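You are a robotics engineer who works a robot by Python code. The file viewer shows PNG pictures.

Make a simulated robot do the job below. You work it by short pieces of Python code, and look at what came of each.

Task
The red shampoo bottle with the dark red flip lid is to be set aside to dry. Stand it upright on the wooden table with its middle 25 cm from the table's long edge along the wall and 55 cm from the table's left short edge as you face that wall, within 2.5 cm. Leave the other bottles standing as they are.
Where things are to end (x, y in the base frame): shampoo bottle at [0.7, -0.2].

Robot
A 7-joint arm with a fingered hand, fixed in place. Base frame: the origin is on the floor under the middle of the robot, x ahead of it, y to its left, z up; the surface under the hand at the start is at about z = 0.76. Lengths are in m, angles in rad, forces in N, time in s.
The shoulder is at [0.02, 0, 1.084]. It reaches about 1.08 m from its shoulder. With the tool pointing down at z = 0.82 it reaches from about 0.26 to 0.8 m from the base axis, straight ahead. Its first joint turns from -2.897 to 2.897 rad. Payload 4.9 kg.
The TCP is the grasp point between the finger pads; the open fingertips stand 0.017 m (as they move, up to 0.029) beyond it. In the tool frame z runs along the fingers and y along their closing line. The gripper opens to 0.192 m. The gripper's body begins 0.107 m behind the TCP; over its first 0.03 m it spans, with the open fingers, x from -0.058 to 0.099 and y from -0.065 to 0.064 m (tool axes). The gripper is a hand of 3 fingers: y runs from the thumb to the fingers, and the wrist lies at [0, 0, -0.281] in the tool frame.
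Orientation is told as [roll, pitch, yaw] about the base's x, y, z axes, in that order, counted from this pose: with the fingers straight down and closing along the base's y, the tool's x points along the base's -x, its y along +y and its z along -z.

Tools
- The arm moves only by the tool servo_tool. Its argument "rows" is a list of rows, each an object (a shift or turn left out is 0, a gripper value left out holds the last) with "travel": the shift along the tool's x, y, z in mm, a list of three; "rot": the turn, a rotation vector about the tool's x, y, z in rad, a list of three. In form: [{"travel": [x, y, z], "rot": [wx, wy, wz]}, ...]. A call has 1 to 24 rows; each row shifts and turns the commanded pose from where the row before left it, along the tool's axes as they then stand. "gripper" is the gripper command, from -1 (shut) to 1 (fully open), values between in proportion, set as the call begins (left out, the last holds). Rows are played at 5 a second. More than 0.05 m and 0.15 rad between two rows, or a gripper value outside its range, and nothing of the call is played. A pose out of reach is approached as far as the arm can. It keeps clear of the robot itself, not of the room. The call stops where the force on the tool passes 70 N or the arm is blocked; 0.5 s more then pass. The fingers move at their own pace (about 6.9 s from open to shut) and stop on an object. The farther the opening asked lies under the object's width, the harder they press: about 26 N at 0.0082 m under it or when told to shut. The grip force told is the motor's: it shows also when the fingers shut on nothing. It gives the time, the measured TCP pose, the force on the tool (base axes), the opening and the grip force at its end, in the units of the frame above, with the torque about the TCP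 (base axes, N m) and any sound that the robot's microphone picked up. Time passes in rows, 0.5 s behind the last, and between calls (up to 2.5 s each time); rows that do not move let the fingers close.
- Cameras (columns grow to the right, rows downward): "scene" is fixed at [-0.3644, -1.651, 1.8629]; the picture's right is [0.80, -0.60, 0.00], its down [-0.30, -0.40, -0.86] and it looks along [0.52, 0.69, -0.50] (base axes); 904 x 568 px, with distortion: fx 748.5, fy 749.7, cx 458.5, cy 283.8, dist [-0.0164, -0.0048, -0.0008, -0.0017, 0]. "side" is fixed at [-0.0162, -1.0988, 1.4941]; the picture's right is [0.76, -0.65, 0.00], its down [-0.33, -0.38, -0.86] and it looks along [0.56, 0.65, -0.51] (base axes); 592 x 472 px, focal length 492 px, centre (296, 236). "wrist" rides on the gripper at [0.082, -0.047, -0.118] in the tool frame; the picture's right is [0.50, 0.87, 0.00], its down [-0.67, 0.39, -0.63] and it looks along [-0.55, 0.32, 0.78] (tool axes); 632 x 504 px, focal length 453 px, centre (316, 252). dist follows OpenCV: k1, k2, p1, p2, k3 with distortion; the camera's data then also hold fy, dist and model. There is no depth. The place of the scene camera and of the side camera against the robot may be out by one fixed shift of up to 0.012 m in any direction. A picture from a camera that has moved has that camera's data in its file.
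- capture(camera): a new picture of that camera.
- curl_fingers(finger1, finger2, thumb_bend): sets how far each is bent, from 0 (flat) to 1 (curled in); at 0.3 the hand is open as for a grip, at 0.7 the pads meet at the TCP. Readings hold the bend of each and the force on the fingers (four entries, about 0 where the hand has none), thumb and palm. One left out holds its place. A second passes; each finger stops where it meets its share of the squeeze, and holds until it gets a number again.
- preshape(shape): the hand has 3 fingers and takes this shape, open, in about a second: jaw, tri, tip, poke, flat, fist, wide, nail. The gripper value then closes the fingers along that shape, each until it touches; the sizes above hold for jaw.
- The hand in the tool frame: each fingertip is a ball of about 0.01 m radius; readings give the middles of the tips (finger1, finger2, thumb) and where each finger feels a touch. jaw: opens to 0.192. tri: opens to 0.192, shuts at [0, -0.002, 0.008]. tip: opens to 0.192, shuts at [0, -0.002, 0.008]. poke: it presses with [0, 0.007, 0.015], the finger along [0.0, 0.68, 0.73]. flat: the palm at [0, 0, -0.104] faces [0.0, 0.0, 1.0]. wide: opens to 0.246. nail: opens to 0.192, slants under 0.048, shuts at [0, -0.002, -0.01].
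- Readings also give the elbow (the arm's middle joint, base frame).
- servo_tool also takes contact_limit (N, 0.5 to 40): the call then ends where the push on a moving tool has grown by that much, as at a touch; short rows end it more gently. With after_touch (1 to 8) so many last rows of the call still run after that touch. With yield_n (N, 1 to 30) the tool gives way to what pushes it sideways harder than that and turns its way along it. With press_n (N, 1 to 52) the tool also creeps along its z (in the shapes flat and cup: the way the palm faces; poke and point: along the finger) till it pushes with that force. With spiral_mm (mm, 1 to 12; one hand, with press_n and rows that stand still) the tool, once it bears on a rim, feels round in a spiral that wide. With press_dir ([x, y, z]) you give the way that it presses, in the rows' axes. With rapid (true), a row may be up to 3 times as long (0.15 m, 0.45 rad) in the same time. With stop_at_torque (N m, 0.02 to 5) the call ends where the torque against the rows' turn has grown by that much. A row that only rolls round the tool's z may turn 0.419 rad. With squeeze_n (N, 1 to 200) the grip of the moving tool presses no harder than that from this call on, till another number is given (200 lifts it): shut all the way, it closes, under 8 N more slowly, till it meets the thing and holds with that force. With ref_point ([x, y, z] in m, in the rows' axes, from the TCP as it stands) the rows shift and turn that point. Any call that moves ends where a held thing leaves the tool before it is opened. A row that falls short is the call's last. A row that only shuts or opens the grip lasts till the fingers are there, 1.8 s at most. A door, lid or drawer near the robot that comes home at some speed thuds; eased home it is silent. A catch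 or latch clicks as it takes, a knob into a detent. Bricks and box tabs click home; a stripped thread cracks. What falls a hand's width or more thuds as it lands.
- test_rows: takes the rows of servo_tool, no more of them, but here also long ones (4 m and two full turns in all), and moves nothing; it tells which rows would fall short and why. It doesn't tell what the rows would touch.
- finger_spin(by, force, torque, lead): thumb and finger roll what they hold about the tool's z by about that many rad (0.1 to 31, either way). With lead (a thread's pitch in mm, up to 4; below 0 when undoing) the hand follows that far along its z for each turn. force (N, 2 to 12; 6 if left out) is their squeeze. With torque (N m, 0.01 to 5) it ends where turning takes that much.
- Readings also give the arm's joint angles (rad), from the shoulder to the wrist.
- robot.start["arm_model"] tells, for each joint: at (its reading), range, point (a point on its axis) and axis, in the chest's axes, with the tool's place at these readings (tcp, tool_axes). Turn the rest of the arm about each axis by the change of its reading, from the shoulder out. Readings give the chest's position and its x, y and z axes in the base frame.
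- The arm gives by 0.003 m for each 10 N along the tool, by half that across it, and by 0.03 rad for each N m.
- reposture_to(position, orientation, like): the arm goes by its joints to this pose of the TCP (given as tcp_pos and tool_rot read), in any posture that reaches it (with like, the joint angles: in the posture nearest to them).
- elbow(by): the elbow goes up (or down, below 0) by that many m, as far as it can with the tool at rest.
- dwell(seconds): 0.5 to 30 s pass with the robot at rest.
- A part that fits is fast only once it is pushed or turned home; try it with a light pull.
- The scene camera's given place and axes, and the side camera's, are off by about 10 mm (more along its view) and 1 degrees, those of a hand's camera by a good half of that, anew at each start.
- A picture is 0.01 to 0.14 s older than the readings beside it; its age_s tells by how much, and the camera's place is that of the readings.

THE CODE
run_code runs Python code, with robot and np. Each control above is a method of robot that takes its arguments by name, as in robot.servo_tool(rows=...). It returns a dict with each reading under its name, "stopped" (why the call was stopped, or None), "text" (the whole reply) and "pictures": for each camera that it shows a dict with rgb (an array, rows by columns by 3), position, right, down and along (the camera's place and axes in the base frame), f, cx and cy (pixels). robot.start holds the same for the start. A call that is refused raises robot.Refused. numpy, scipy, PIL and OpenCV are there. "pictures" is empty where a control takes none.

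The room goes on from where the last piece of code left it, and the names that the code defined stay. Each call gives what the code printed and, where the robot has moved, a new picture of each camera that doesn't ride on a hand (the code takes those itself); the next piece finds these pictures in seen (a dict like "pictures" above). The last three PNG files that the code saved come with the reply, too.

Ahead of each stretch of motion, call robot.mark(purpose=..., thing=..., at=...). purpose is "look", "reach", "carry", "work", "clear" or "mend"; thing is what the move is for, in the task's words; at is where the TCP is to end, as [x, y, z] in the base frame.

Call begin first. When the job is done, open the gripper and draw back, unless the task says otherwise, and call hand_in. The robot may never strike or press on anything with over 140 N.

Request:
begin()

```text
The code runs in /workdir/runs/start0.
time: 0.0
tcp_pos: [0.3355, -0.4488, 0.9966]
tool_rot: [0.0, 0.0, -0.002]
contact_force: [0.5, -0.1, -0.9]
torque: [-0.06, -0.02, -0.01]
gripper_width: 0.1916
grip_force: 0.0
shape: jaw
bend: [0.3, 0.3, 0.3]
finger forces: [0.1, 0.0, 0.0, 0.1, 0.0, 0.0]
fingertips: [[0.0906, 0.0528, 0.0087], [-0.0911, 0.0528, 0.008], [0.0004, -0.1059, 0.0077]]
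joint angles: [0.834, 0.176, 0.248, 1.559, 0.0, 1.161, -2.405]
elbow: [0.1162, -0.1048, 1.411]
chest position: [-0.0, 0.0004, 1.0837]
chest axes: [[1.0, -0.0002, 0.0], [0.0002, 1.0, 0.0], [0.0, 0.0, 1.0]]
at 0 s; pictures: scene, side
```

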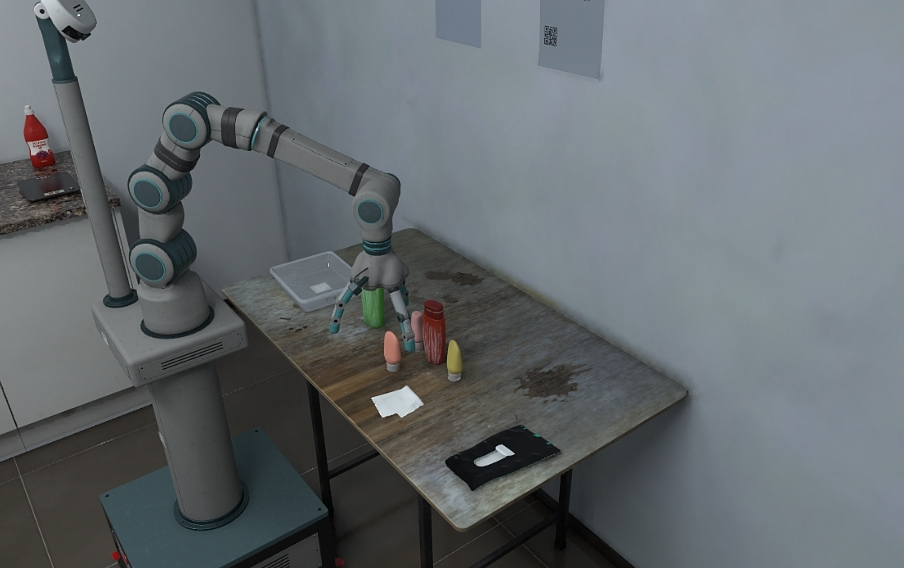

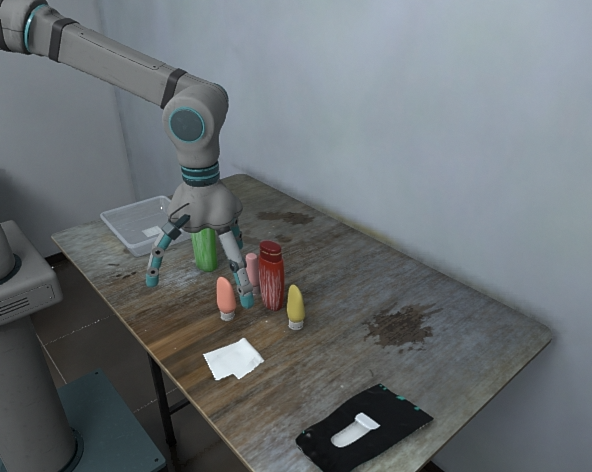

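```python
from PIL import Image
import cv2
print(robot.start.keys())
print(robot.start['arm_model'])
P=robot.start['pictures']
for k,v in P.items():
    print(k,{a:b for a,b in v.items() if a!='rgb'})
w=robot.capture(camera='wrist')
W0=w['pictures']['wrist']
print({a:b for a,b in W0.items() if a!='rgb'})
Image.fromarray(W0['rgb']).save('w0.png')
def crop(p,box,s,name):
    Image.fromarray(p['rgb']).crop(box).resize(((box[2]-box[0])*s,(box[3]-box[1])*s),Image.BICUBIC).save(name)
crop(P['scene'],(340,260,500,420),6,'a.png')
crop(P['side'],(180,210,330,360),6,'b.png')
```

```text
dict_keys(['stopped', 'text', 'time', 'tcp_pos', 'tool_rot', 'contact_force', 'torque', 'gripper_width', 'grip_force', 'shape', 'bend', 'finger forces', 'fingertips', 'joint angles', 'elbow', 'chest position', 'chest axes', 'pictures', 'arm_model'])
{'at': [0.83392, 0.17558, 0.24836, 1.55771, -0.00017, 1.15995, -2.40437], 'range': [[-2.86234, 2.86234], [-1.46608, 2.05949], [-0.45379, 1.65806], [0.03491, 2.56563], [-2.86234, 2.86234], [-2.00713, 2.00713], [-3.00197, 3.00197]], 'point': [[0.02, 0.0, -0.1732], [0.02, 0.0, 0.0002], [0.0412, -0.0234, 0.1783], [0.1154, -0.1052, 0.3269], [0.2091, -0.2084, 0.3094], [0.3351, -0.4488, 0.195], [0.3351, -0.4488, 0.125]], 'axis': [[0.0, 0.0, -1.0], [0.7406, 0.672, 0.0], [0.7406, 0.672, 0.0], [0.7406, 0.672, 0.0], [0.6161, -0.6789, -0.3993], [0.7405, 0.6721, -0.0002], [-0.0001, -0.0002, -1.0]], 'slides': [False, False, False, False, False, False, False], 'tcp': [0.335, -0.4488, -0.0862], 'tool_axes': [[-1.0, 0.0003, 0.0001], [0.0003, 1.0, -0.0002], [-0.0001, -0.0002, -1.0]]}
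scene {'position': array([-0.3644, -1.651 ,  1.8629]), 'right': array([ 0.8023, -0.5969,  0.    ]), 'down': array([-0.3007, -0.4042, -0.8638]), 'along': array([ 0.5156,  0.6931, -0.5038]), 'f': 748.5, 'cx': 458.5, 'cy': 283.8, 'fy': 749.7, 'dist': array([-0.0164, -0.0048, -0.0008, -0.0017,  0.    ]), 'model': 'radial', 'age_s': 0.094}
wrist {'position': array([ 0.2528, -0.4954,  1.1156]), 'right': array([-5.00e-01,  8.66e-01, -1.00e-04]), 'down': array([0.6714, 0.3877, 0.6315]), 'along': array([ 0.547 ,  0.3158, -0.7753]), 'f': 453.0, 'cx': 316.0, 'cy': 252.0, 'age_s': 0.054}
side {'position': array([-0.0162, -1.0988,  1.4941]), 'right': array([ 0.7574, -0.653 ,  0.    ]), 'down': array([-0.3301, -0.3828, -0.8628]), 'along': array([ 0.5634,  0.6535, -0.5055]), 'f': 492.5, 'cx': 296.0, 'cy': 236.0, 'age_s': 0.075}
{'position': array([ 0.2528, -0.4954,  1.1156]), 'right': array([-5.00e-01,  8.66e-01, -1.00e-04]), 'down': array([0.6714, 0.3877, 0.6315]), 'along': array([ 0.547 ,  0.3158, -0.7753]), 'f': 453.0, 'cx': 316.0, 'cy': 252.0, 'age_s': 0.054}
at 0 s; pictures: w0.png, a.png, b.png
```

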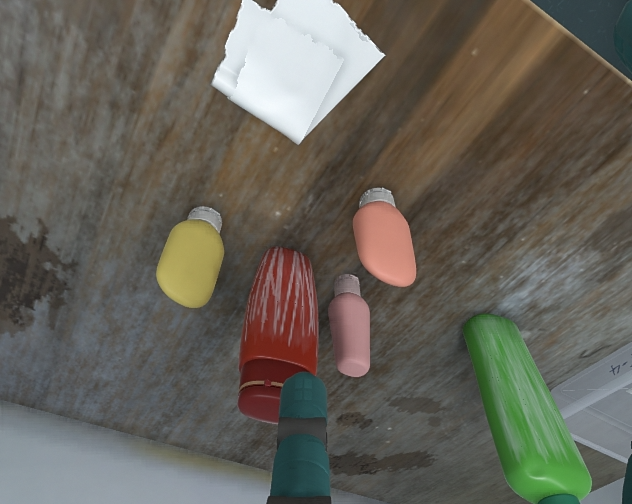

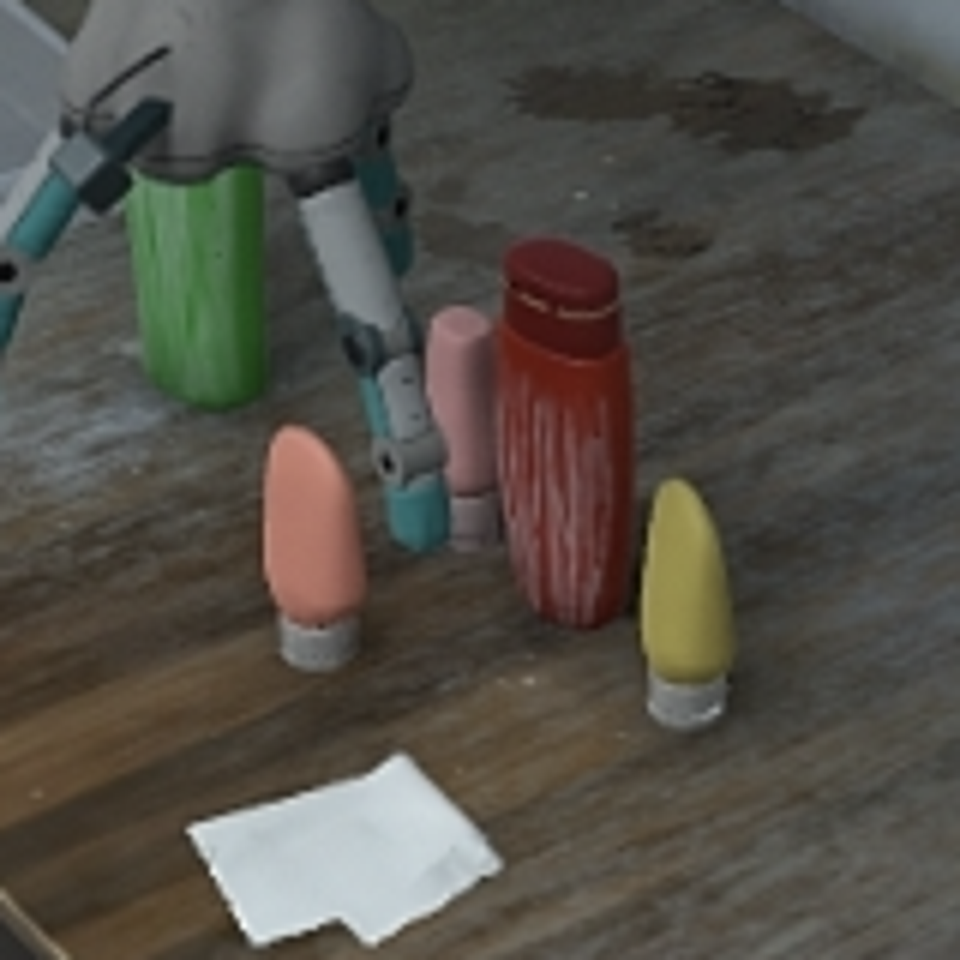

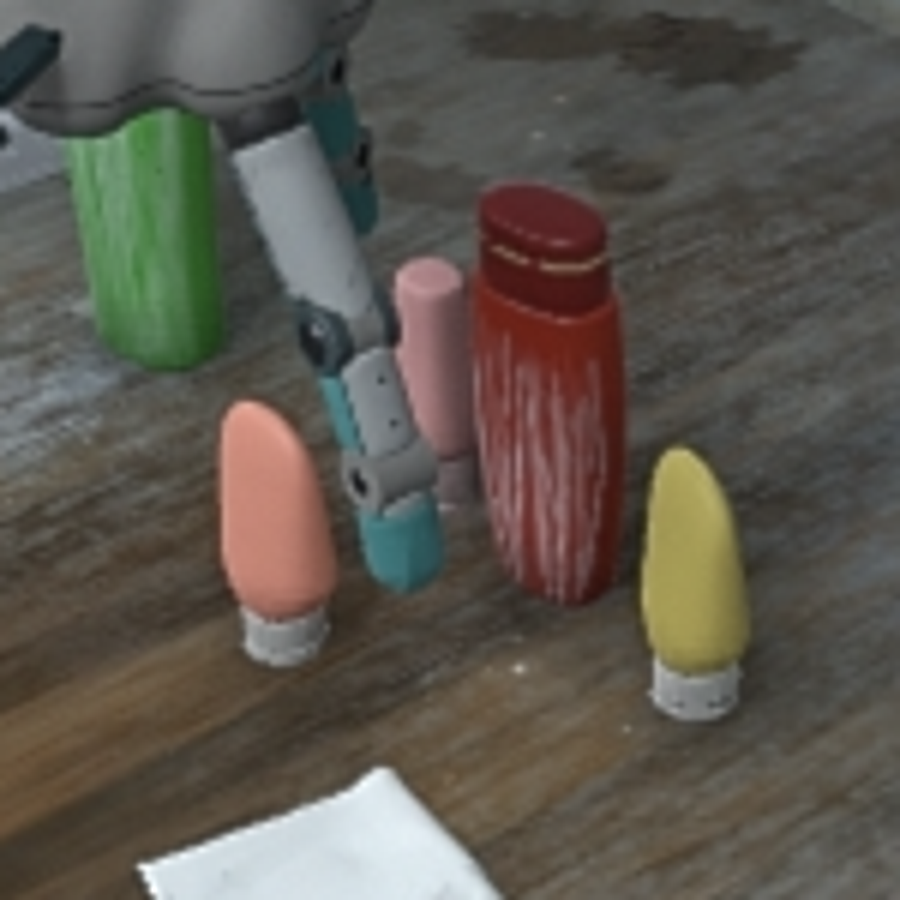

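```python
def ray(c,u,v):
    if 'dist' in c:
        K=np.array([[c['f'],0,c['cx']],[0,c['fy'],c['cy']],[0,0,1]])
        x,y=cv2.undistortPoints(np.array([[[u,v]]],float),K,np.array(c['dist'],float))[0,0]
    else:
        x,y=(u-c['cx'])/c['f'],(v-c['cy'])/c['f']
    d=c['along']+x*c['right']+y*c['down']
    return np.array(c['position']),d/np.linalg.norm(d)
def onz(c,u,v,z=0.76):
    o,d=ray(c,u,v); return o+d*(z-o[2])/d[2]
def proj(c,p):
    p=np.atleast_2d(p)-c['position']
    q=np.stack([p@c['right'],p@c['down'],p@c['along']],1)
    if 'dist' in c:
        K=np.array([[c['f'],0,c['cx']],[0,c['fy'],c['cy']],[0,0,1]])
        return cv2.projectPoints(q,np.zeros(3),np.zeros(3),K,np.array(c['dist'],float))[0][:,0]
    return np.stack([c['cx']+c['f']*q[:,0]/q[:,2],c['cy']+c['f']*q[:,1]/q[:,2]],1)
def tri(*rs):
    A=np.zeros((3,3));b=np.zeros(3)
    for o,d in rs:
        M=np.eye(3)-np.outer(d,d);A+=M;b+=M@o
    p=np.linalg.solve(A,b)
    return p,[round(float(np.linalg.norm(np.cross(p-o,d))),4) for o,d in rs]
np.set_printoptions(precision=4,suppress=True)
S,D=P['scene'],P['side']
sa=lambda x,y:(340+x/6-.5,260+y/6-.5)
sb=lambda x,y:(180+x/6-.5,210+y/6-.5)
print('paper corners')
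for a,b,w_ in [((400,753),(383,768),(298,143)),((188,828),(138,866),(385,55))]:
    print(tri(ray(S,*sa(*a)),ray(D,*sb(*b)),ray(W0,*w_)), onz(S,*sa(*a)),onz(D,*sb(*b)),onz(W0,*w_))
print('spot',tri(ray(S,*sa(529,681)),ray(D,*sb(519,668)),ray(W0,277,213)),onz(S,*sa(529,681)),onz(D,*sb(519,668)),onz(W0,277,213))
print('pink top',tri(ray(S,*sa(461,322)),ray(D,*sb(429,274)),ray(W0,354,368)))
print('red top',tri(ray(S,*sa(561,267)),ray(D,*sb(543,214)),ray(W0,272,408)))
print('table corners scene',[onz(S,*p) for p in [(221,289),(411,227),(690,391),(459,532)]])
print('table corners side',[onz(D,*p) for p in [(50,235),(241,173),(555,333)]])
crop(W0,(140,170,440,440),3,'a.png')
crop(S,(200,180,720,560),2,'b.png')
```

```text
paper corners
(array([ 0.4084, -0.4201,  0.756 ]), [0.0214, 0.0206, 0.0028]) [ 0.3802 -0.4418  0.76  ] [ 0.429  -0.4065  0.76  ] [ 0.4082 -0.4233  0.76  ]
(array([ 0.3199, -0.3945,  0.7429]), [0.0191, 0.0226, 0.0039]) [ 0.2888 -0.4321  0.76  ] [ 0.335  -0.3916  0.76  ] [ 0.3134 -0.4009  0.76  ]
spot (array([ 0.4838, -0.4025,  0.7496]), [0.0231, 0.0203, 0.0035]) [ 0.4479 -0.4337  0.76  ] [ 0.5005 -0.3948  0.76  ] [ 0.4809 -0.4063  0.76  ]
pink top (array([ 0.5192, -0.3036,  0.8657]), [0.0256, 0.0192, 0.0068])
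red top (array([ 0.5159, -0.3816,  0.9314]), [0.024, 0.0184, 0.0065])
table corners scene [array([0.1956, 0.2518, 0.76  ]), array([0.8621, 0.265 , 0.76  ]), array([ 0.9032, -0.8609,  0.76  ]), array([ 0.2166, -0.8719,  0.76  ])]
table corners side [array([0.2545, 0.33  , 0.76  ]), array([0.9518, 0.3418, 0.76  ]), array([ 0.9584, -0.8437,  0.76  ])]
at 0 s; pictures: a.png, b.png
```

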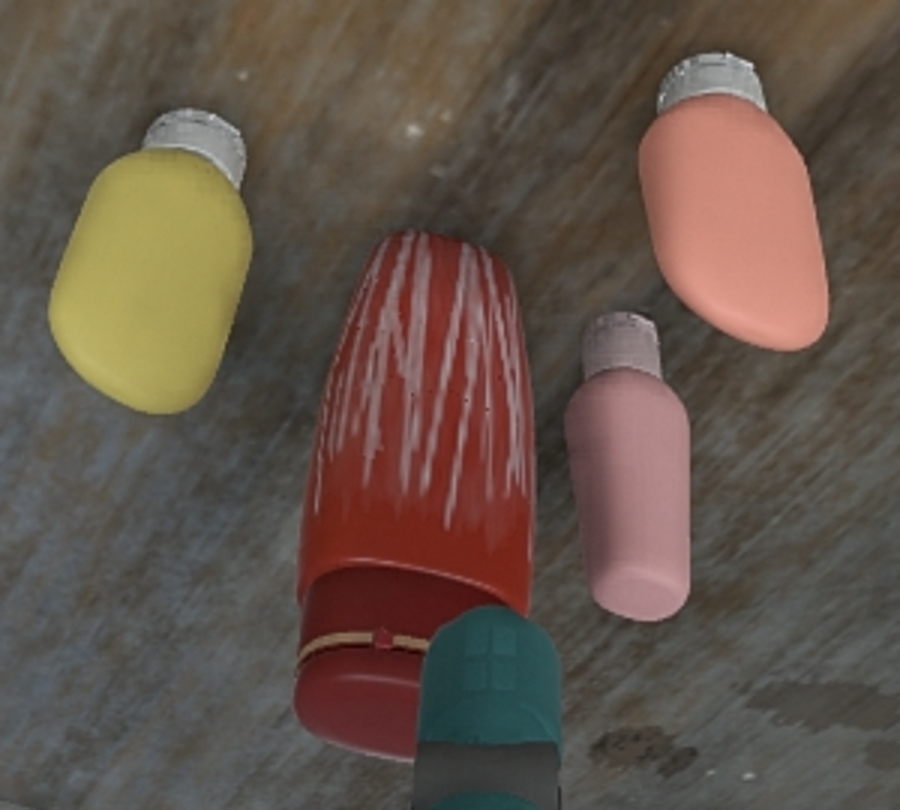

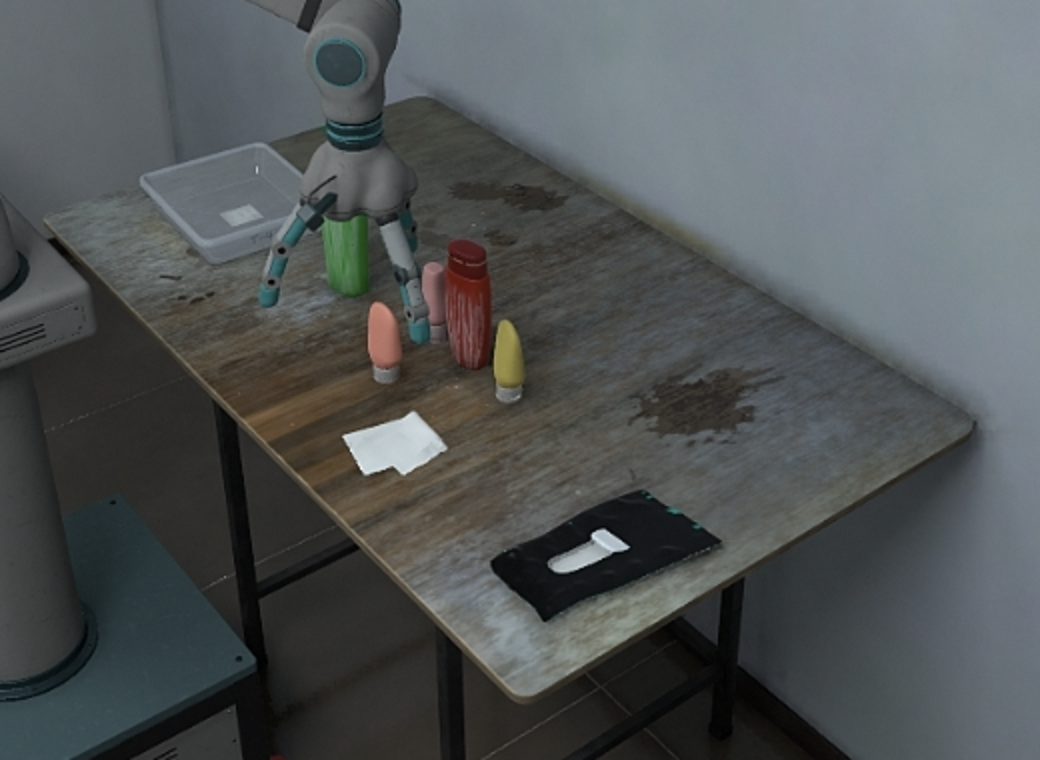

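```python
from scipy.spatial.transform import Rotation as Rot
R0=np.diag([-1.,1,-1])
def toolR(rpy): return Rot.from_euler('xyz',rpy).as_matrix()@R0
st=robot.start
Rt=toolR(st['tool_rot']); pt=np.array(st['tcp_pos'])
tips=np.array(st['fingertips'])@Rt.T+pt
print(tips)
for c in (S,D,W0): print(proj(c,tips))
crop(S,(320,170,440,370),5,'a.png')
crop(D,(130,140,290,320),6,'b.png')
def ortho(c,z=0.76,x=(0.2,1.0),y=(-0.9,0.4),s=700):
    xs=np.arange(x[1],x[0],-1/s); ys=np.arange(y[1],y[0],-1/s)
    X,Y=np.meshgrid(xs,ys,indexing='ij')
    pts=np.stack([X.ravel(),Y.ravel(),np.full(X.size,z)],1)
    uv=proj(c,pts).reshape(X.shape+(2,)).astype(np.float32)
    bad=((pts-c['position'])@c['along']<0.01).reshape(X.shape); uv[bad]=-10
    return cv2.remap(c['rgb'],uv[...,0],uv[...,1],cv2.INTER_CUBIC)
Image.fromarray(np.vstack([ortho(c) for c in (S,D,W0)])).save('c.png')
```

```text
[[ 0.245  -0.3958  0.9879]
 [ 0.4267 -0.3962  0.9886]
 [ 0.3349 -0.5547  0.9889]]
[[338.5676 313.8798]
 [408.6926 288.2216]
 [413.7253 332.5789]]
[[146.8362 282.4973]
 [232.9947 246.7162]
 [241.5686 304.0276]]
[[639.6121  82.3163]
 [313.9508 403.1051]
 [-20.3991  77.6282]]
at 0 s; pictures: a.png, b.png, c.png
```

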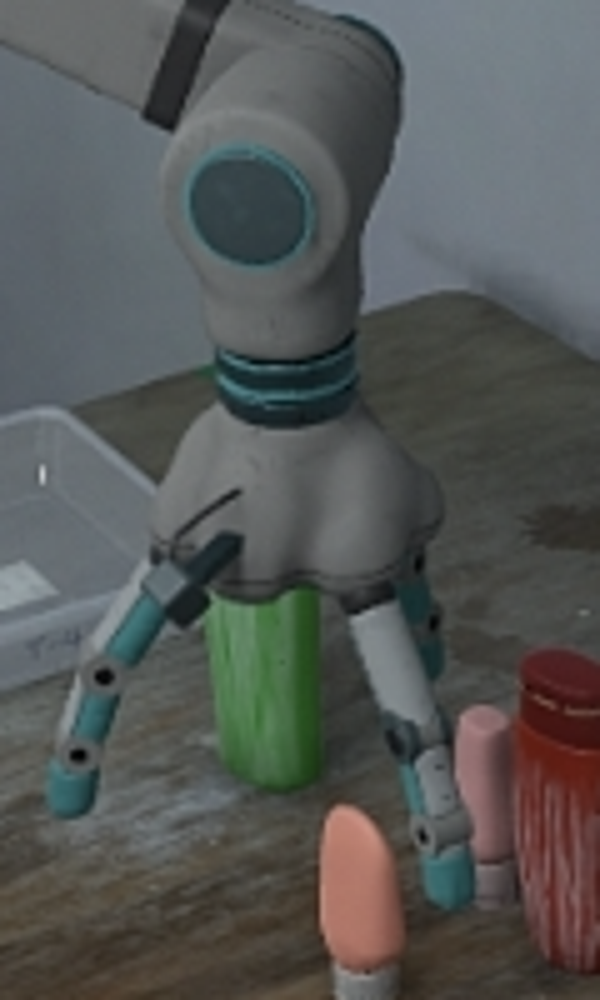

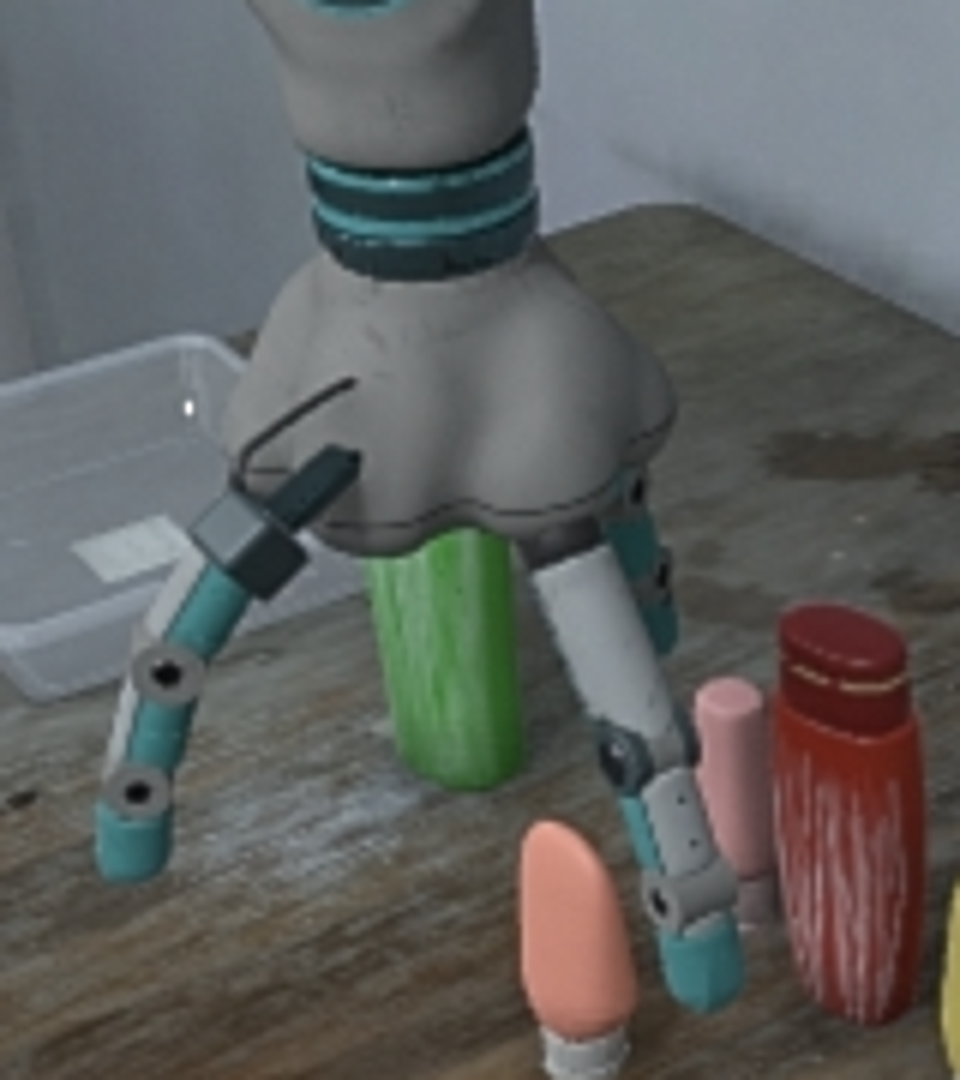

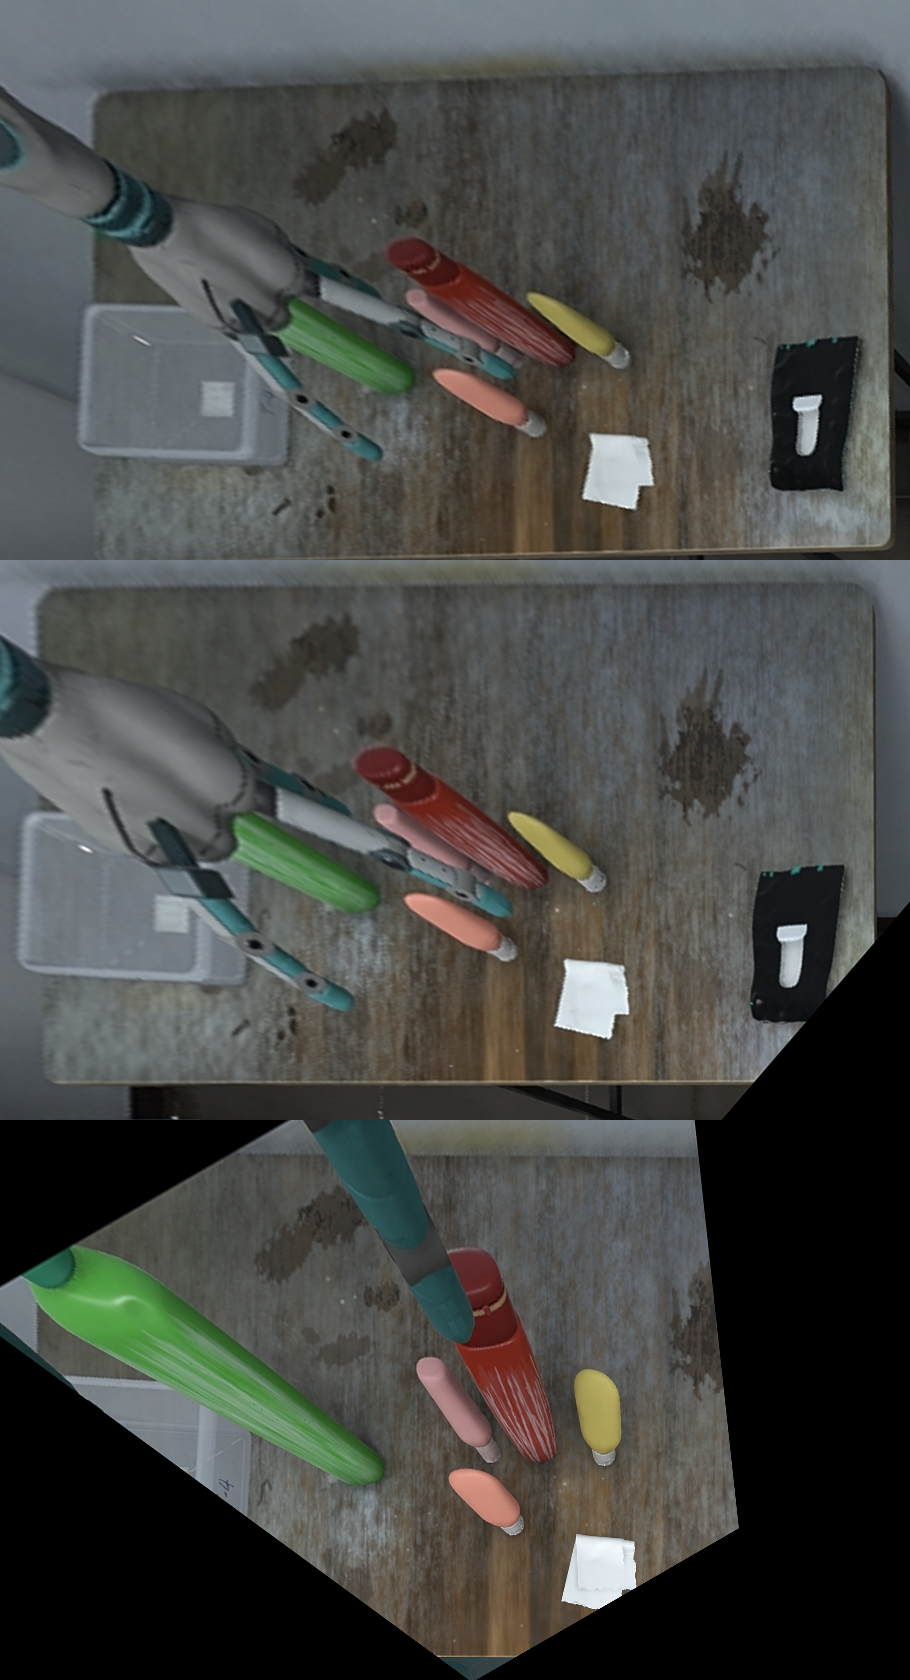

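```python
from scipy.optimize import least_squares
def adj(c,x):
    c=dict(c); R=Rot.from_rotvec(x[3:6]).as_matrix()
    c['position']=c['position']+x[:3]
    for k in('right','down','along'): c[k]=R@c[k]
    return c
s2=lambda x,y:(320+x/5-.5,170+y/5-.5)
d2=lambda x,y:(130+x/6-.5,140+y/6-.5)
w2=lambda x,y:(140+x/3-.5,170+y/3-.5)
known=[(0,tips[0],s2(71,796)),(0,tips[2],s2(449,885)),(1,tips[0],d2(131,850)),(1,tips[2],d2(704,973)),(2,tips[1],w2(492,672))]
# points: (on table?, obs)
pts=[(1,{0:sa(400,753),1:sb(383,768),2:(298,143)}),
(1,{0:sa(188,828),1:sb(138,866),2:(385,55)}),
(1,{0:sa(529,681),1:sb(519,668),2:w2(413,130)}),
(1,{0:sa(581,194),1:sb(537,134),2:w2(749,776)}),
(1,{0:sa(663,235),1:sb(622,172),2:w2(642,757)}),
(1,{0:sa(623,735),1:sb(627,728),2:w2(242,76)}),
(0,{0:sa(461,322),1:sb(429,274),2:w2(640,594)}),
]
edges=[(0,'x',0.95,(500,277)),]
cams0=[S,D,W0]
X0=[tri(*[ray(cams0[i],*uv) for i,uv in o.items()])[0] for _,o in pts]
# table edge samples read from the top views
def fromortho(i,px,py): return proj(cams0[i],np.array([1.0-(py-560*i)/700,0.4-px/700,0.76]))[0]
E=[(0,0,1,fromortho(0,150,91)),(0,0,1,fromortho(0,850,68)),(0,0,0,fromortho(0,500,555)),(0,0,0,fromortho(0,860,547)),(0,1,1,fromortho(0,94,150)),(0,1,1,fromortho(0,95,520)),(0,1,0,fromortho(0,884,120)),(0,1,0,fromortho(0,891,500)),
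(1,0,1,fromortho(1,100,587)),(1,0,1,fromortho(1,820,584)),(1,0,0,fromortho(1,100,1082)),(1,0,0,fromortho(1,720,1081)),(1,1,1,fromortho(1,37,630)),(1,1,1,fromortho(1,43,1040)),(1,1,0,fromortho(1,872,630)),(1,1,0,fromortho(1,875,900)),
(2,0,1,fromortho(2,450,1156)),(2,0,1,fromortho(2,680,1157)),(2,0,0,fromortho(2,470,1656))]
def res(x):
    cs=[adj(c,x[6*i:6*i+6]) for i,c in enumerate(cams0)]
    zt=x[18]; T=x[19:23].reshape(2,2); X=x[23:].reshape(-1,3); r=[]
    for i,(sp,sr) in enumerate([(.012,.017),(.012,.017),(.004,.008)]):
        r+=list(x[6*i:6*i+3]/sp)+list(x[6*i+3:6*i+6]/sr)
    r.append((zt-.76)/.004)
    for i,p,uv in known: r+=list((proj(cs[i],p)[0]-uv)/(1 if i<2 else 3))
    for (t,o),p in zip(pts,X):
        if t: r.append((p[2]-zt)/.001)
        for i,uv in o.items(): r+=list((proj(cs[i],p)[0]-uv)/(0.6 if i<2 else 1))
    for i,a,s,uv in E: r.append((onz(cs[i],*uv,z=zt)[a]-T[a,s])/.003)
    return np.array(r)
x0=np.r_[np.zeros(18),.76,.25,.95,-.85,.35,np.ravel(X0)]
sol=least_squares(res,x0,x_scale=0.01)
print(sol.cost,sol.x[:18].reshape(3,6),sol.x[18:23],sol.x[23:].reshape(-1,3),sol.fun.round(1))
print(np.sqrt(np.diag(np.linalg.inv(sol.jac.T@sol.jac)))[18:])
Sc,Dc,Wc=[adj(c,sol.x[6*i:6*i+6]) for i,c in enumerate(cams0)]
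print('red top',tri(ray(Sc,*sa(561,264)),ray(Dc,*sb(543,211)),ray(Wc,*w2(395,715))))
print('lid tab',tri(ray(Sc,*sa(553,308)),ray(Dc,*sb(533,262)),ray(Wc,*w2(384,638))))
```

```text
18.21457631768525 [[-0.0025  0.0001  0.0038  0.0169 -0.0043 -0.0131]
 [-0.0053 -0.002   0.0003  0.0039  0.0088  0.0005]
 [ 0.0084  0.0083 -0.0015 -0.0012  0.0018  0.0038]] [ 0.7661  0.2406  0.9371 -0.8503  0.3331] [[ 0.4114 -0.4155  0.7676]
 [ 0.3199 -0.3953  0.7657]
 [ 0.4833 -0.3999  0.7658]
 [ 0.7357 -0.0886  0.7661]
 [ 0.745  -0.1438  0.7662]
 [ 0.4921 -0.453   0.7657]
 [ 0.525  -0.2968  0.8735]] [-0.2  0.   0.3  1.  -0.3 -0.8 -0.4 -0.2  0.   0.2  0.5  0.   2.1  2.1
 -0.4 -0.1  0.2  0.5  1.5  0.3 -0.   0.2 -0.   0.9 -0.5 -0.2 -0.4  0.9
 -0.   1.5  1.3  1.9  0.7  1.   1.5  0.5 -0.4 -1.2 -0.6 -0.5 -0.1 -0.9
  0.1 -0.3 -0.3 -0.3 -0.3 -0.2 -0.4 -0.  -0.  -0.   0.2 -0.1 -0.  -0.1
  0.2  0.1  0.1 -0.4  0.1 -0.5  0.  -0.8 -0.4 -0.5 -0.4 -0.4  0.1 -0.6
  0.2 -0.1  0.   0.   0.4 -0.   0.3 -0.2 -0.2 -0.3 -0.4 -0.2  0.3  0.8
 -0.8 -0.  -0.2  0.1  0.3 -0.2  0.2  0.5 -0.5  0.2  0.4  0.4]
[0.0025 0.0021 0.0053 0.003  0.0068 0.0021 0.0022 0.0026 0.0019 0.0022
 0.0026 0.0025 0.0024 0.0026 0.0044 0.0046 0.0027 0.0043 0.0042 0.0027
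 0.0025 0.0022 0.0026 0.0036 0.0036 0.0034]
red top (array([ 0.527 , -0.3692,  0.9348]), [0.0005, 0.0004, 0.0009])
lid tab (array([ 0.5148, -0.3791,  0.9234]), [0.0006, 0.0005, 0.0002])
at 0 s; pictures: none, as the robot has not moved
```

```python
def grid(im,x,y,s,step=0.01):
    im=im.copy()
    for xv in np.arange(np.ceil(x[0]/step)*step,x[1],step):
        r=int((x[1]-xv)*s); cv2.line(im,(0,r),(8,r),(255,255,0),1); cv2.putText(im,'%.2f'%xv,(10,r+4),0,0.35,(255,255,0))
        for yv in np.arange(np.ceil(y[0]/step)*step,y[1],step):
            cv2.circle(im,(int((y[1]-yv)*s),r),1,(0,255,255),-1)
    for yv in np.arange(np.ceil(y[0]/step)*step,y[1],step):
        c=int((y[1]-yv)*s); cv2.putText(im,'%d'%round(yv*100),(c-12,12),0,0.35,(255,255,0))
    return im
xr,yr=(0.47,0.58),(-0.43,-0.32)
rows_=[]
for z in (0.933,0.895,0.767):
    rows_.append(np.hstack([grid(ortho(c,z,xr,yr,3500),xr,yr,3500) for c in (Sc,Dc,Wc)]))
Image.fromarray(np.vstack(rows_)).save('a.png')
for n,a,b,w_ in [('yellow',(675,482),(680,450),(140,400)),('orange',(292,428),(247,404),(770,340))]:
    print(n,tri(ray(Sc,*sa(*a)),ray(Dc,*sb(*b)),ray(Wc,*w2(*w_))))
print('green base',onz(Dc,*sb(160,345),z=.765),onz(Wc,490,325,z=.765))
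```

```text
yellow (array([ 0.524 , -0.4481,  0.8723]), [0.0003, 0.0007, 0.0008])
orange (array([ 0.4219, -0.3271,  0.8773]), [0.0005, 0.0004, 0.0009])
green base [ 0.498  -0.1234  0.765 ] [ 0.4986 -0.1191  0.765 ]
at 0 s; pictures: a.png
```

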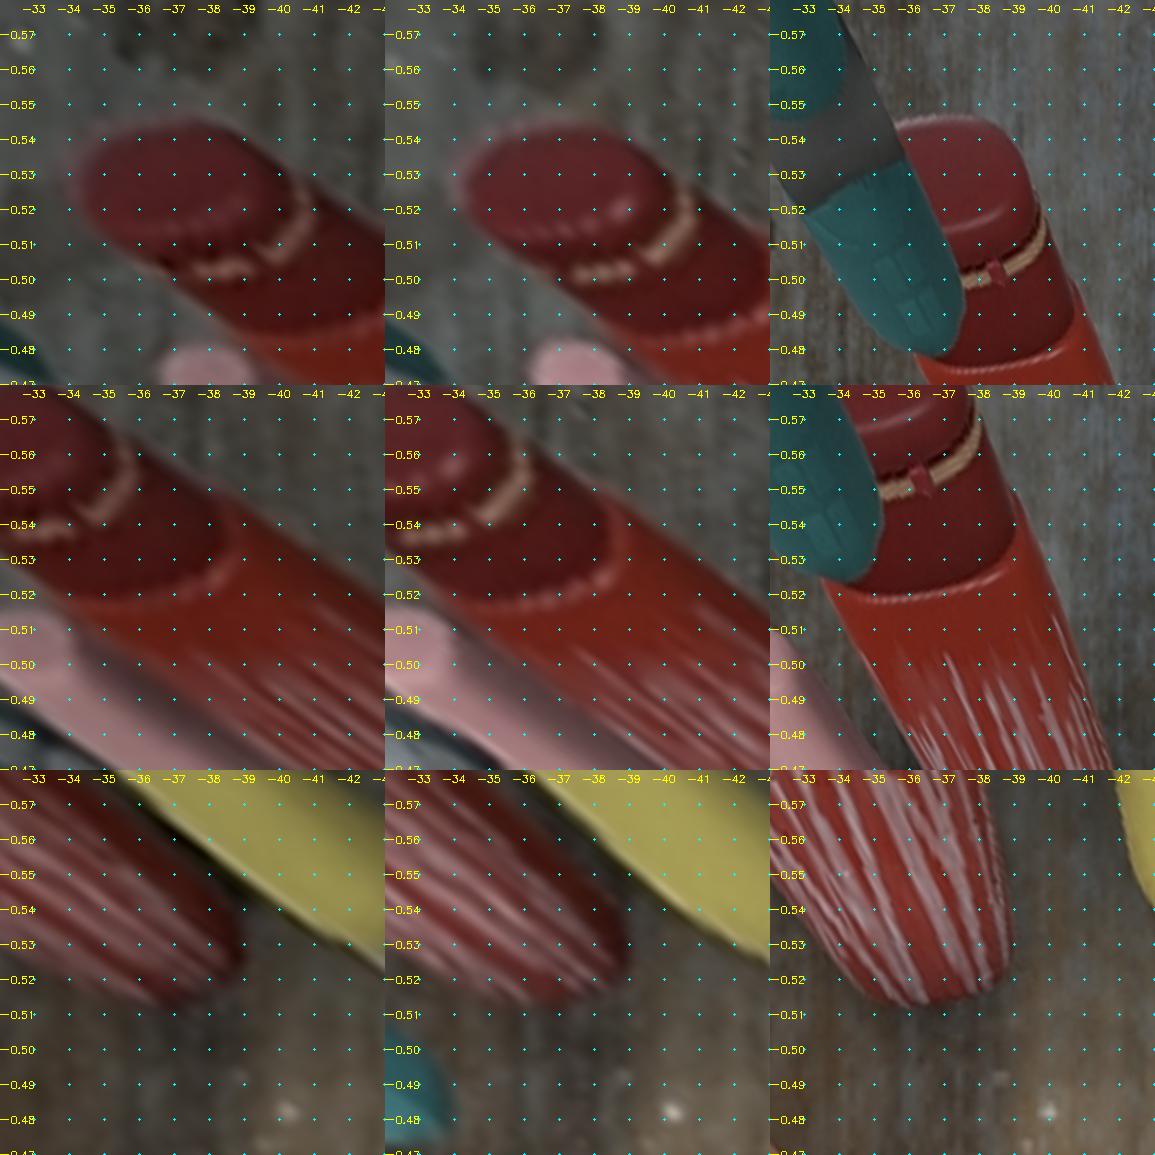

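```python
def mkrows(p0,R_0,poses):
    rows=[];p,R=np.array(p0,float),R_0
    for q,Q in poses:
        rows.append({'travel':(R.T@(np.array(q)-p)*1000).tolist(),'rot':Rot.from_matrix(R.T@Q).as_rotvec().tolist()})
        p,R=np.array(q,float),Q
    return rows
def ease(n):
    t=np.arange(1,n+1)/n; return t*t*(3-2*t)
def line(r,p1,rpy,n):
    p0=np.array(r['tcp_pos']);Ra=toolR(r['tool_rot']);Rb=toolR(rpy)
    rv=Rot.from_matrix(Rb@Ra.T).as_rotvec()
    return mkrows(p0,Ra,[(p0+(np.array(p1)-p0)*s,Rot.from_rotvec(rv*s).as_matrix()@Ra) for s in ease(n)])
hover=[0.531,-0.369,0.99]; yaw=np.radians(-87)
rows=line(st,hover,[0,0,yaw],17)
print(robot.test_rows(rows=rows)['text'])
Rg=toolR([0,0,yaw])
print(robot.test_rows(rows=mkrows(pt,Rt,[(hover,Rg),([0.531,-0.369,0.9],Rg),([0.6,-0.35,0.95],Rg),([0.704,-0.2,0.95],Rg),([0.704,-0.2,0.895],Rg)]))['text'])
robot.mark(purpose='reach',thing='red shampoo bottle',at=[0.531,-0.369,0.902])
r=robot.servo_tool(rows=rows,gripper=-0.1)
print(r['text'])
W1=robot.capture(camera='wrist')['pictures']['wrist']; r1=r
crop(W1,(0,0,632,504),2,'a.png')
```

```text
every row is in reach
fingertips at the last pose, as now bent (base frame): [[0.578, -0.275, 0.983], [0.588, -0.457, 0.983], [0.425, -0.374, 0.983]]
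every row is in reach
fingertips at the last pose, as now bent (base frame): [[0.751, -0.106, 0.888], [0.761, -0.287, 0.888], [0.597, -0.205, 0.888]]
time: 3.8
tcp_pos: [0.5305, -0.3691, 0.9909]
tool_rot: [0.001, 0.001, -1.513]
contact_force: [-0.8, -0.4, 0.0]
torque: [-0.02, 0.02, 0.02]
gripper_width: 0.0854
grip_force: 0.1
shape: jaw
bend: [0.52, 0.52, 0.52]
finger forces: [0.1, 0.0, 0.1, 0.1, 0.1, 0.1]
fingertips: [[0.0461, 0.0268, 0.0075], [-0.0465, 0.0253, 0.0078], [-0.0001, -0.0531, 0.0081]]
joint angles: [0.517, 0.431, 0.199, 1.267, -0.002, 1.243, -0.574]
elbow: [0.207, -0.1058, 1.3722]
joints allow a turn about the tool's z of: [3.491, -2.443]
chest position: [0.0001, 0.0004, 1.0837]
chest axes: [[1.0, -0.0002, -0.0001], [0.0002, 1.0, 0.0], [0.0001, 0.0, 1.0]]
at 4 s; pictures: scene, side, a.png
```

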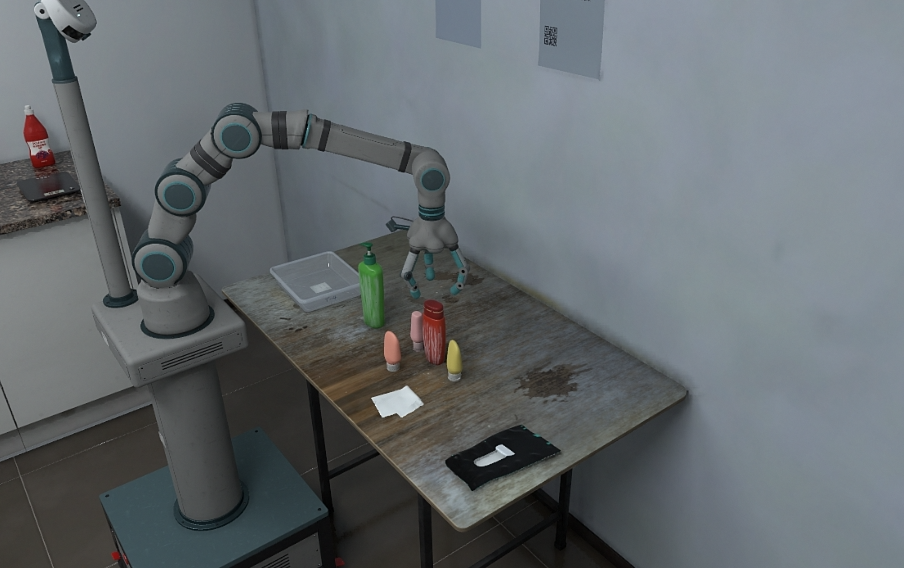

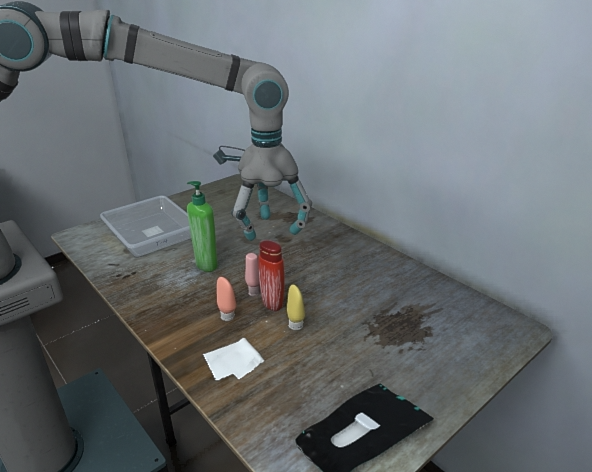

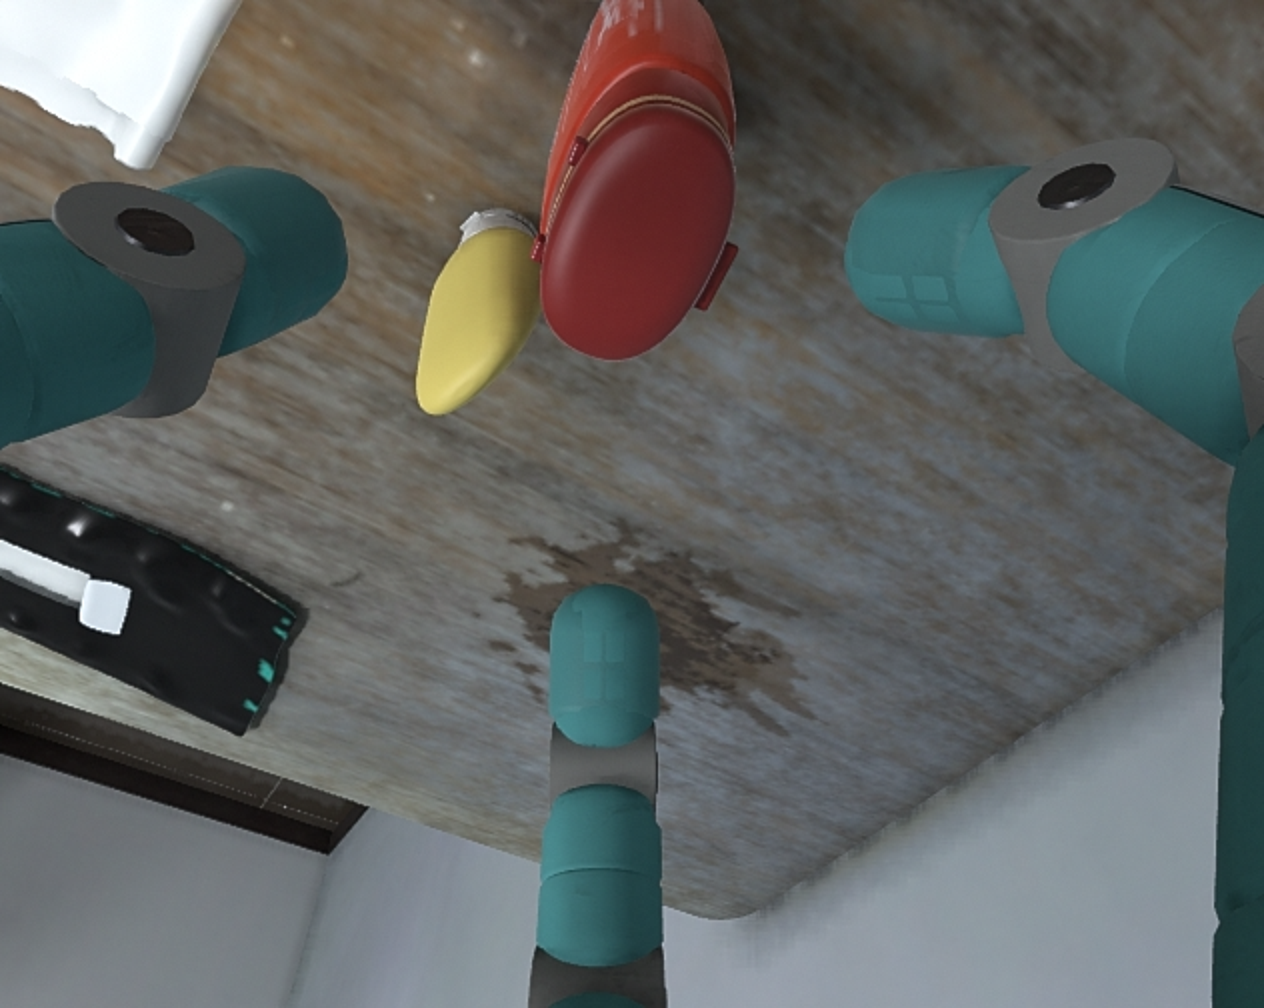

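```python
R1=toolR(r1['tool_rot']);p1=np.array(r1['tcp_pos']);tips1=np.array(r1['fingertips'])@R1.T+p1
h=lambda x,y:(x/2-.5,y/2-.5)
def adjw(c,x,R): return adj(c,np.r_[R@x[:3],R@x[3:6]])
known2=known+[(3,tips1[0],h(908,258)),(3,tips1[1],h(605,636)),(3,tips1[2],h(285,252))]
pts2=[(1,{0:sa(400,753),1:sb(383,768),2:(298,143)}),
(1,{0:sa(188,828),1:sb(138,866),2:(385,55)}),
(1,{0:sa(529,681),1:sb(519,668),2:w2(413,130),3:h(475,58)}),
(1,{0:sa(581,194),1:sb(537,134),2:w2(749,776)}),
(1,{0:sa(663,235),1:sb(622,172),2:w2(642,757)}),
(1,{0:sa(623,735),1:sb(627,728),2:w2(242,76),3:h(430,196)}),
(0,{0:sa(461,322),1:sb(429,274),2:w2(640,594)}),
(0,{0:sa(553,308),1:sb(533,262),2:w2(384,638),3:h(538,248)}),
(0,{0:sa(503,868),2:(212,85),3:h(147,168)}),
]
E2=E+[(3,0,1,h(1200,620)),(3,0,1,h(850,850)),(3,1,0,h(100,716)),(3,1,0,h(500,849))]
def cams(x): return [adj(S,x[:6]),adj(D,x[6:12]),adjw(W0,x[12:18],Rt),adjw(W1,x[12:18],R1)]
def res2(x):
    cs=cams(x)
    zt=x[18]; T=x[19:23].reshape(2,2); X=x[23:].reshape(-1,3); r=[]
    for i,(sp,sr) in enumerate([(.012,.017),(.012,.017),(.006,.01)]):
        r+=list(x[6*i:6*i+3]/sp)+list(x[6*i+3:6*i+6]/sr)
    r.append((zt-.76)/.004)
    for i,p,uv in known2: r+=list((proj(cs[i],p)[0]-uv)/(1 if i<2 else 3))
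    for (t,o),p in zip(pts2,X):
        if t: r.append((p[2]-zt)/.001)
        for i,uv in o.items(): r+=list((proj(cs[i],p)[0]-uv)/(0.6 if i<2 else 1))
    for i,a,s,uv in E2: r.append((onz(cs[i],*uv,z=zt)[a]-T[a,s])/.003)
    return np.array(r)
c0=cams(np.zeros(18))
x0=np.r_[np.zeros(18),.76,.25,.95,-.85,.35,np.ravel([tri(*[ray(c0[i],*uv) for i,uv in o.items()])[0] for _,o in pts2])]
sol=least_squares(res2,x0,x_scale=0.01)
print(sol.cost,sol.x[:18].reshape(3,6),sol.x[18:23],sol.x[23:].reshape(-1,3),sol.fun.round(1))
Sc,Dc,Wc,W1c=cams(sol.x)
rows_=[]
for z in (0.933,0.928):
    rows_.append(np.hstack([grid(ortho(c,z,xr,yr,4000),xr,yr,4000) for c in (Dc,Wc,W1c)]))
Image.fromarray(np.vstack(rows_)).save('a.png')
zh=sol.x[23:].reshape(-1,3)[7,2]
a,b=onz(W1c,*h(538,248),z=zh),onz(W1c,*h(577,151),z=zh);print(a,b,np.degrees(np.arctan2(*(b-a)[1::-1])))
a,b=onz(W1c,*h(707,309),z=zh),onz(W1c,*h(738,248),z=zh);print(a,b,np.degrees(np.arctan2(*(b-a)[1::-1])))
```

```text
24.477895743000722 [[-0.0067  0.0004  0.0035  0.0167 -0.0071 -0.0141]
 [-0.0063 -0.0011 -0.0005  0.0039  0.0059  0.0001]
 [-0.0111  0.0105  0.0022 -0.0008  0.0019 -0.0056]] [ 0.7625  0.2431  0.9461 -0.8472  0.3423] [[ 0.415  -0.4116  0.7642]
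 [ 0.3229 -0.3914  0.7623]
 [ 0.4878 -0.3952  0.7621]
 [ 0.7424 -0.0809  0.7625]
 [ 0.7518 -0.1367  0.7626]
 [ 0.4962 -0.4486  0.7621]
 [ 0.5284 -0.2928  0.8719]
 [ 0.5174 -0.376   0.9224]
 [ 0.4046 -0.4934  0.7682]] [-0.6  0.   0.3  1.  -0.4 -0.8 -0.5 -0.1 -0.   0.2  0.3  0.  -1.8  1.8
  0.4 -0.1  0.2 -0.6  0.6  0.4  0.3  0.2  0.3  0.7 -0.2 -0.3  0.   0.1
 -1.1  1.7  0.1 -1.3 -0.2 -1.5  0.2  1.7  1.5  2.2  0.8  1.1  1.7  0.6
 -0.2 -1.1 -0.3 -0.5 -0.  -0.8  0.2 -0.5 -0.  -0.  -0.2 -0.2  0.2  0.3
 -0.2  0.3 -0.1 -0.1  0.2 -0.2 -0.1 -0.2  0.1  0.1  0.2 -0.4  0.1 -0.6
  0.  -0.8 -0.4 -0.4 -0.1 -0.5  0.2  0.4  0.3 -0.1  0.8 -0.1 -0.1  0.
  0.2 -0.   0.1 -0.4  0.2  0.2 -0.2  0.1 -0.1  0.   0.1 -0.7 -1.3 -0.6
 -0.8  0.7 -0.3 -0.3 -0.6 -0.2 -0.4  0.1 -0.2  0.9 -0.9 -0.1 -0.4  0.2
  0.3  0.3 -0.3  0.3 -0.9 -0.  -0.   0.2  0.6  0.8  0.   0.5]
[ 0.5174 -0.376   0.9224] [ 0.5137 -0.3541  0.9224] 99.43102884262223
[ 0.5558 -0.3675  0.9224] [ 0.5528 -0.3524  0.9224] 101.26690716192475
at 4 s; pictures: a.png
```

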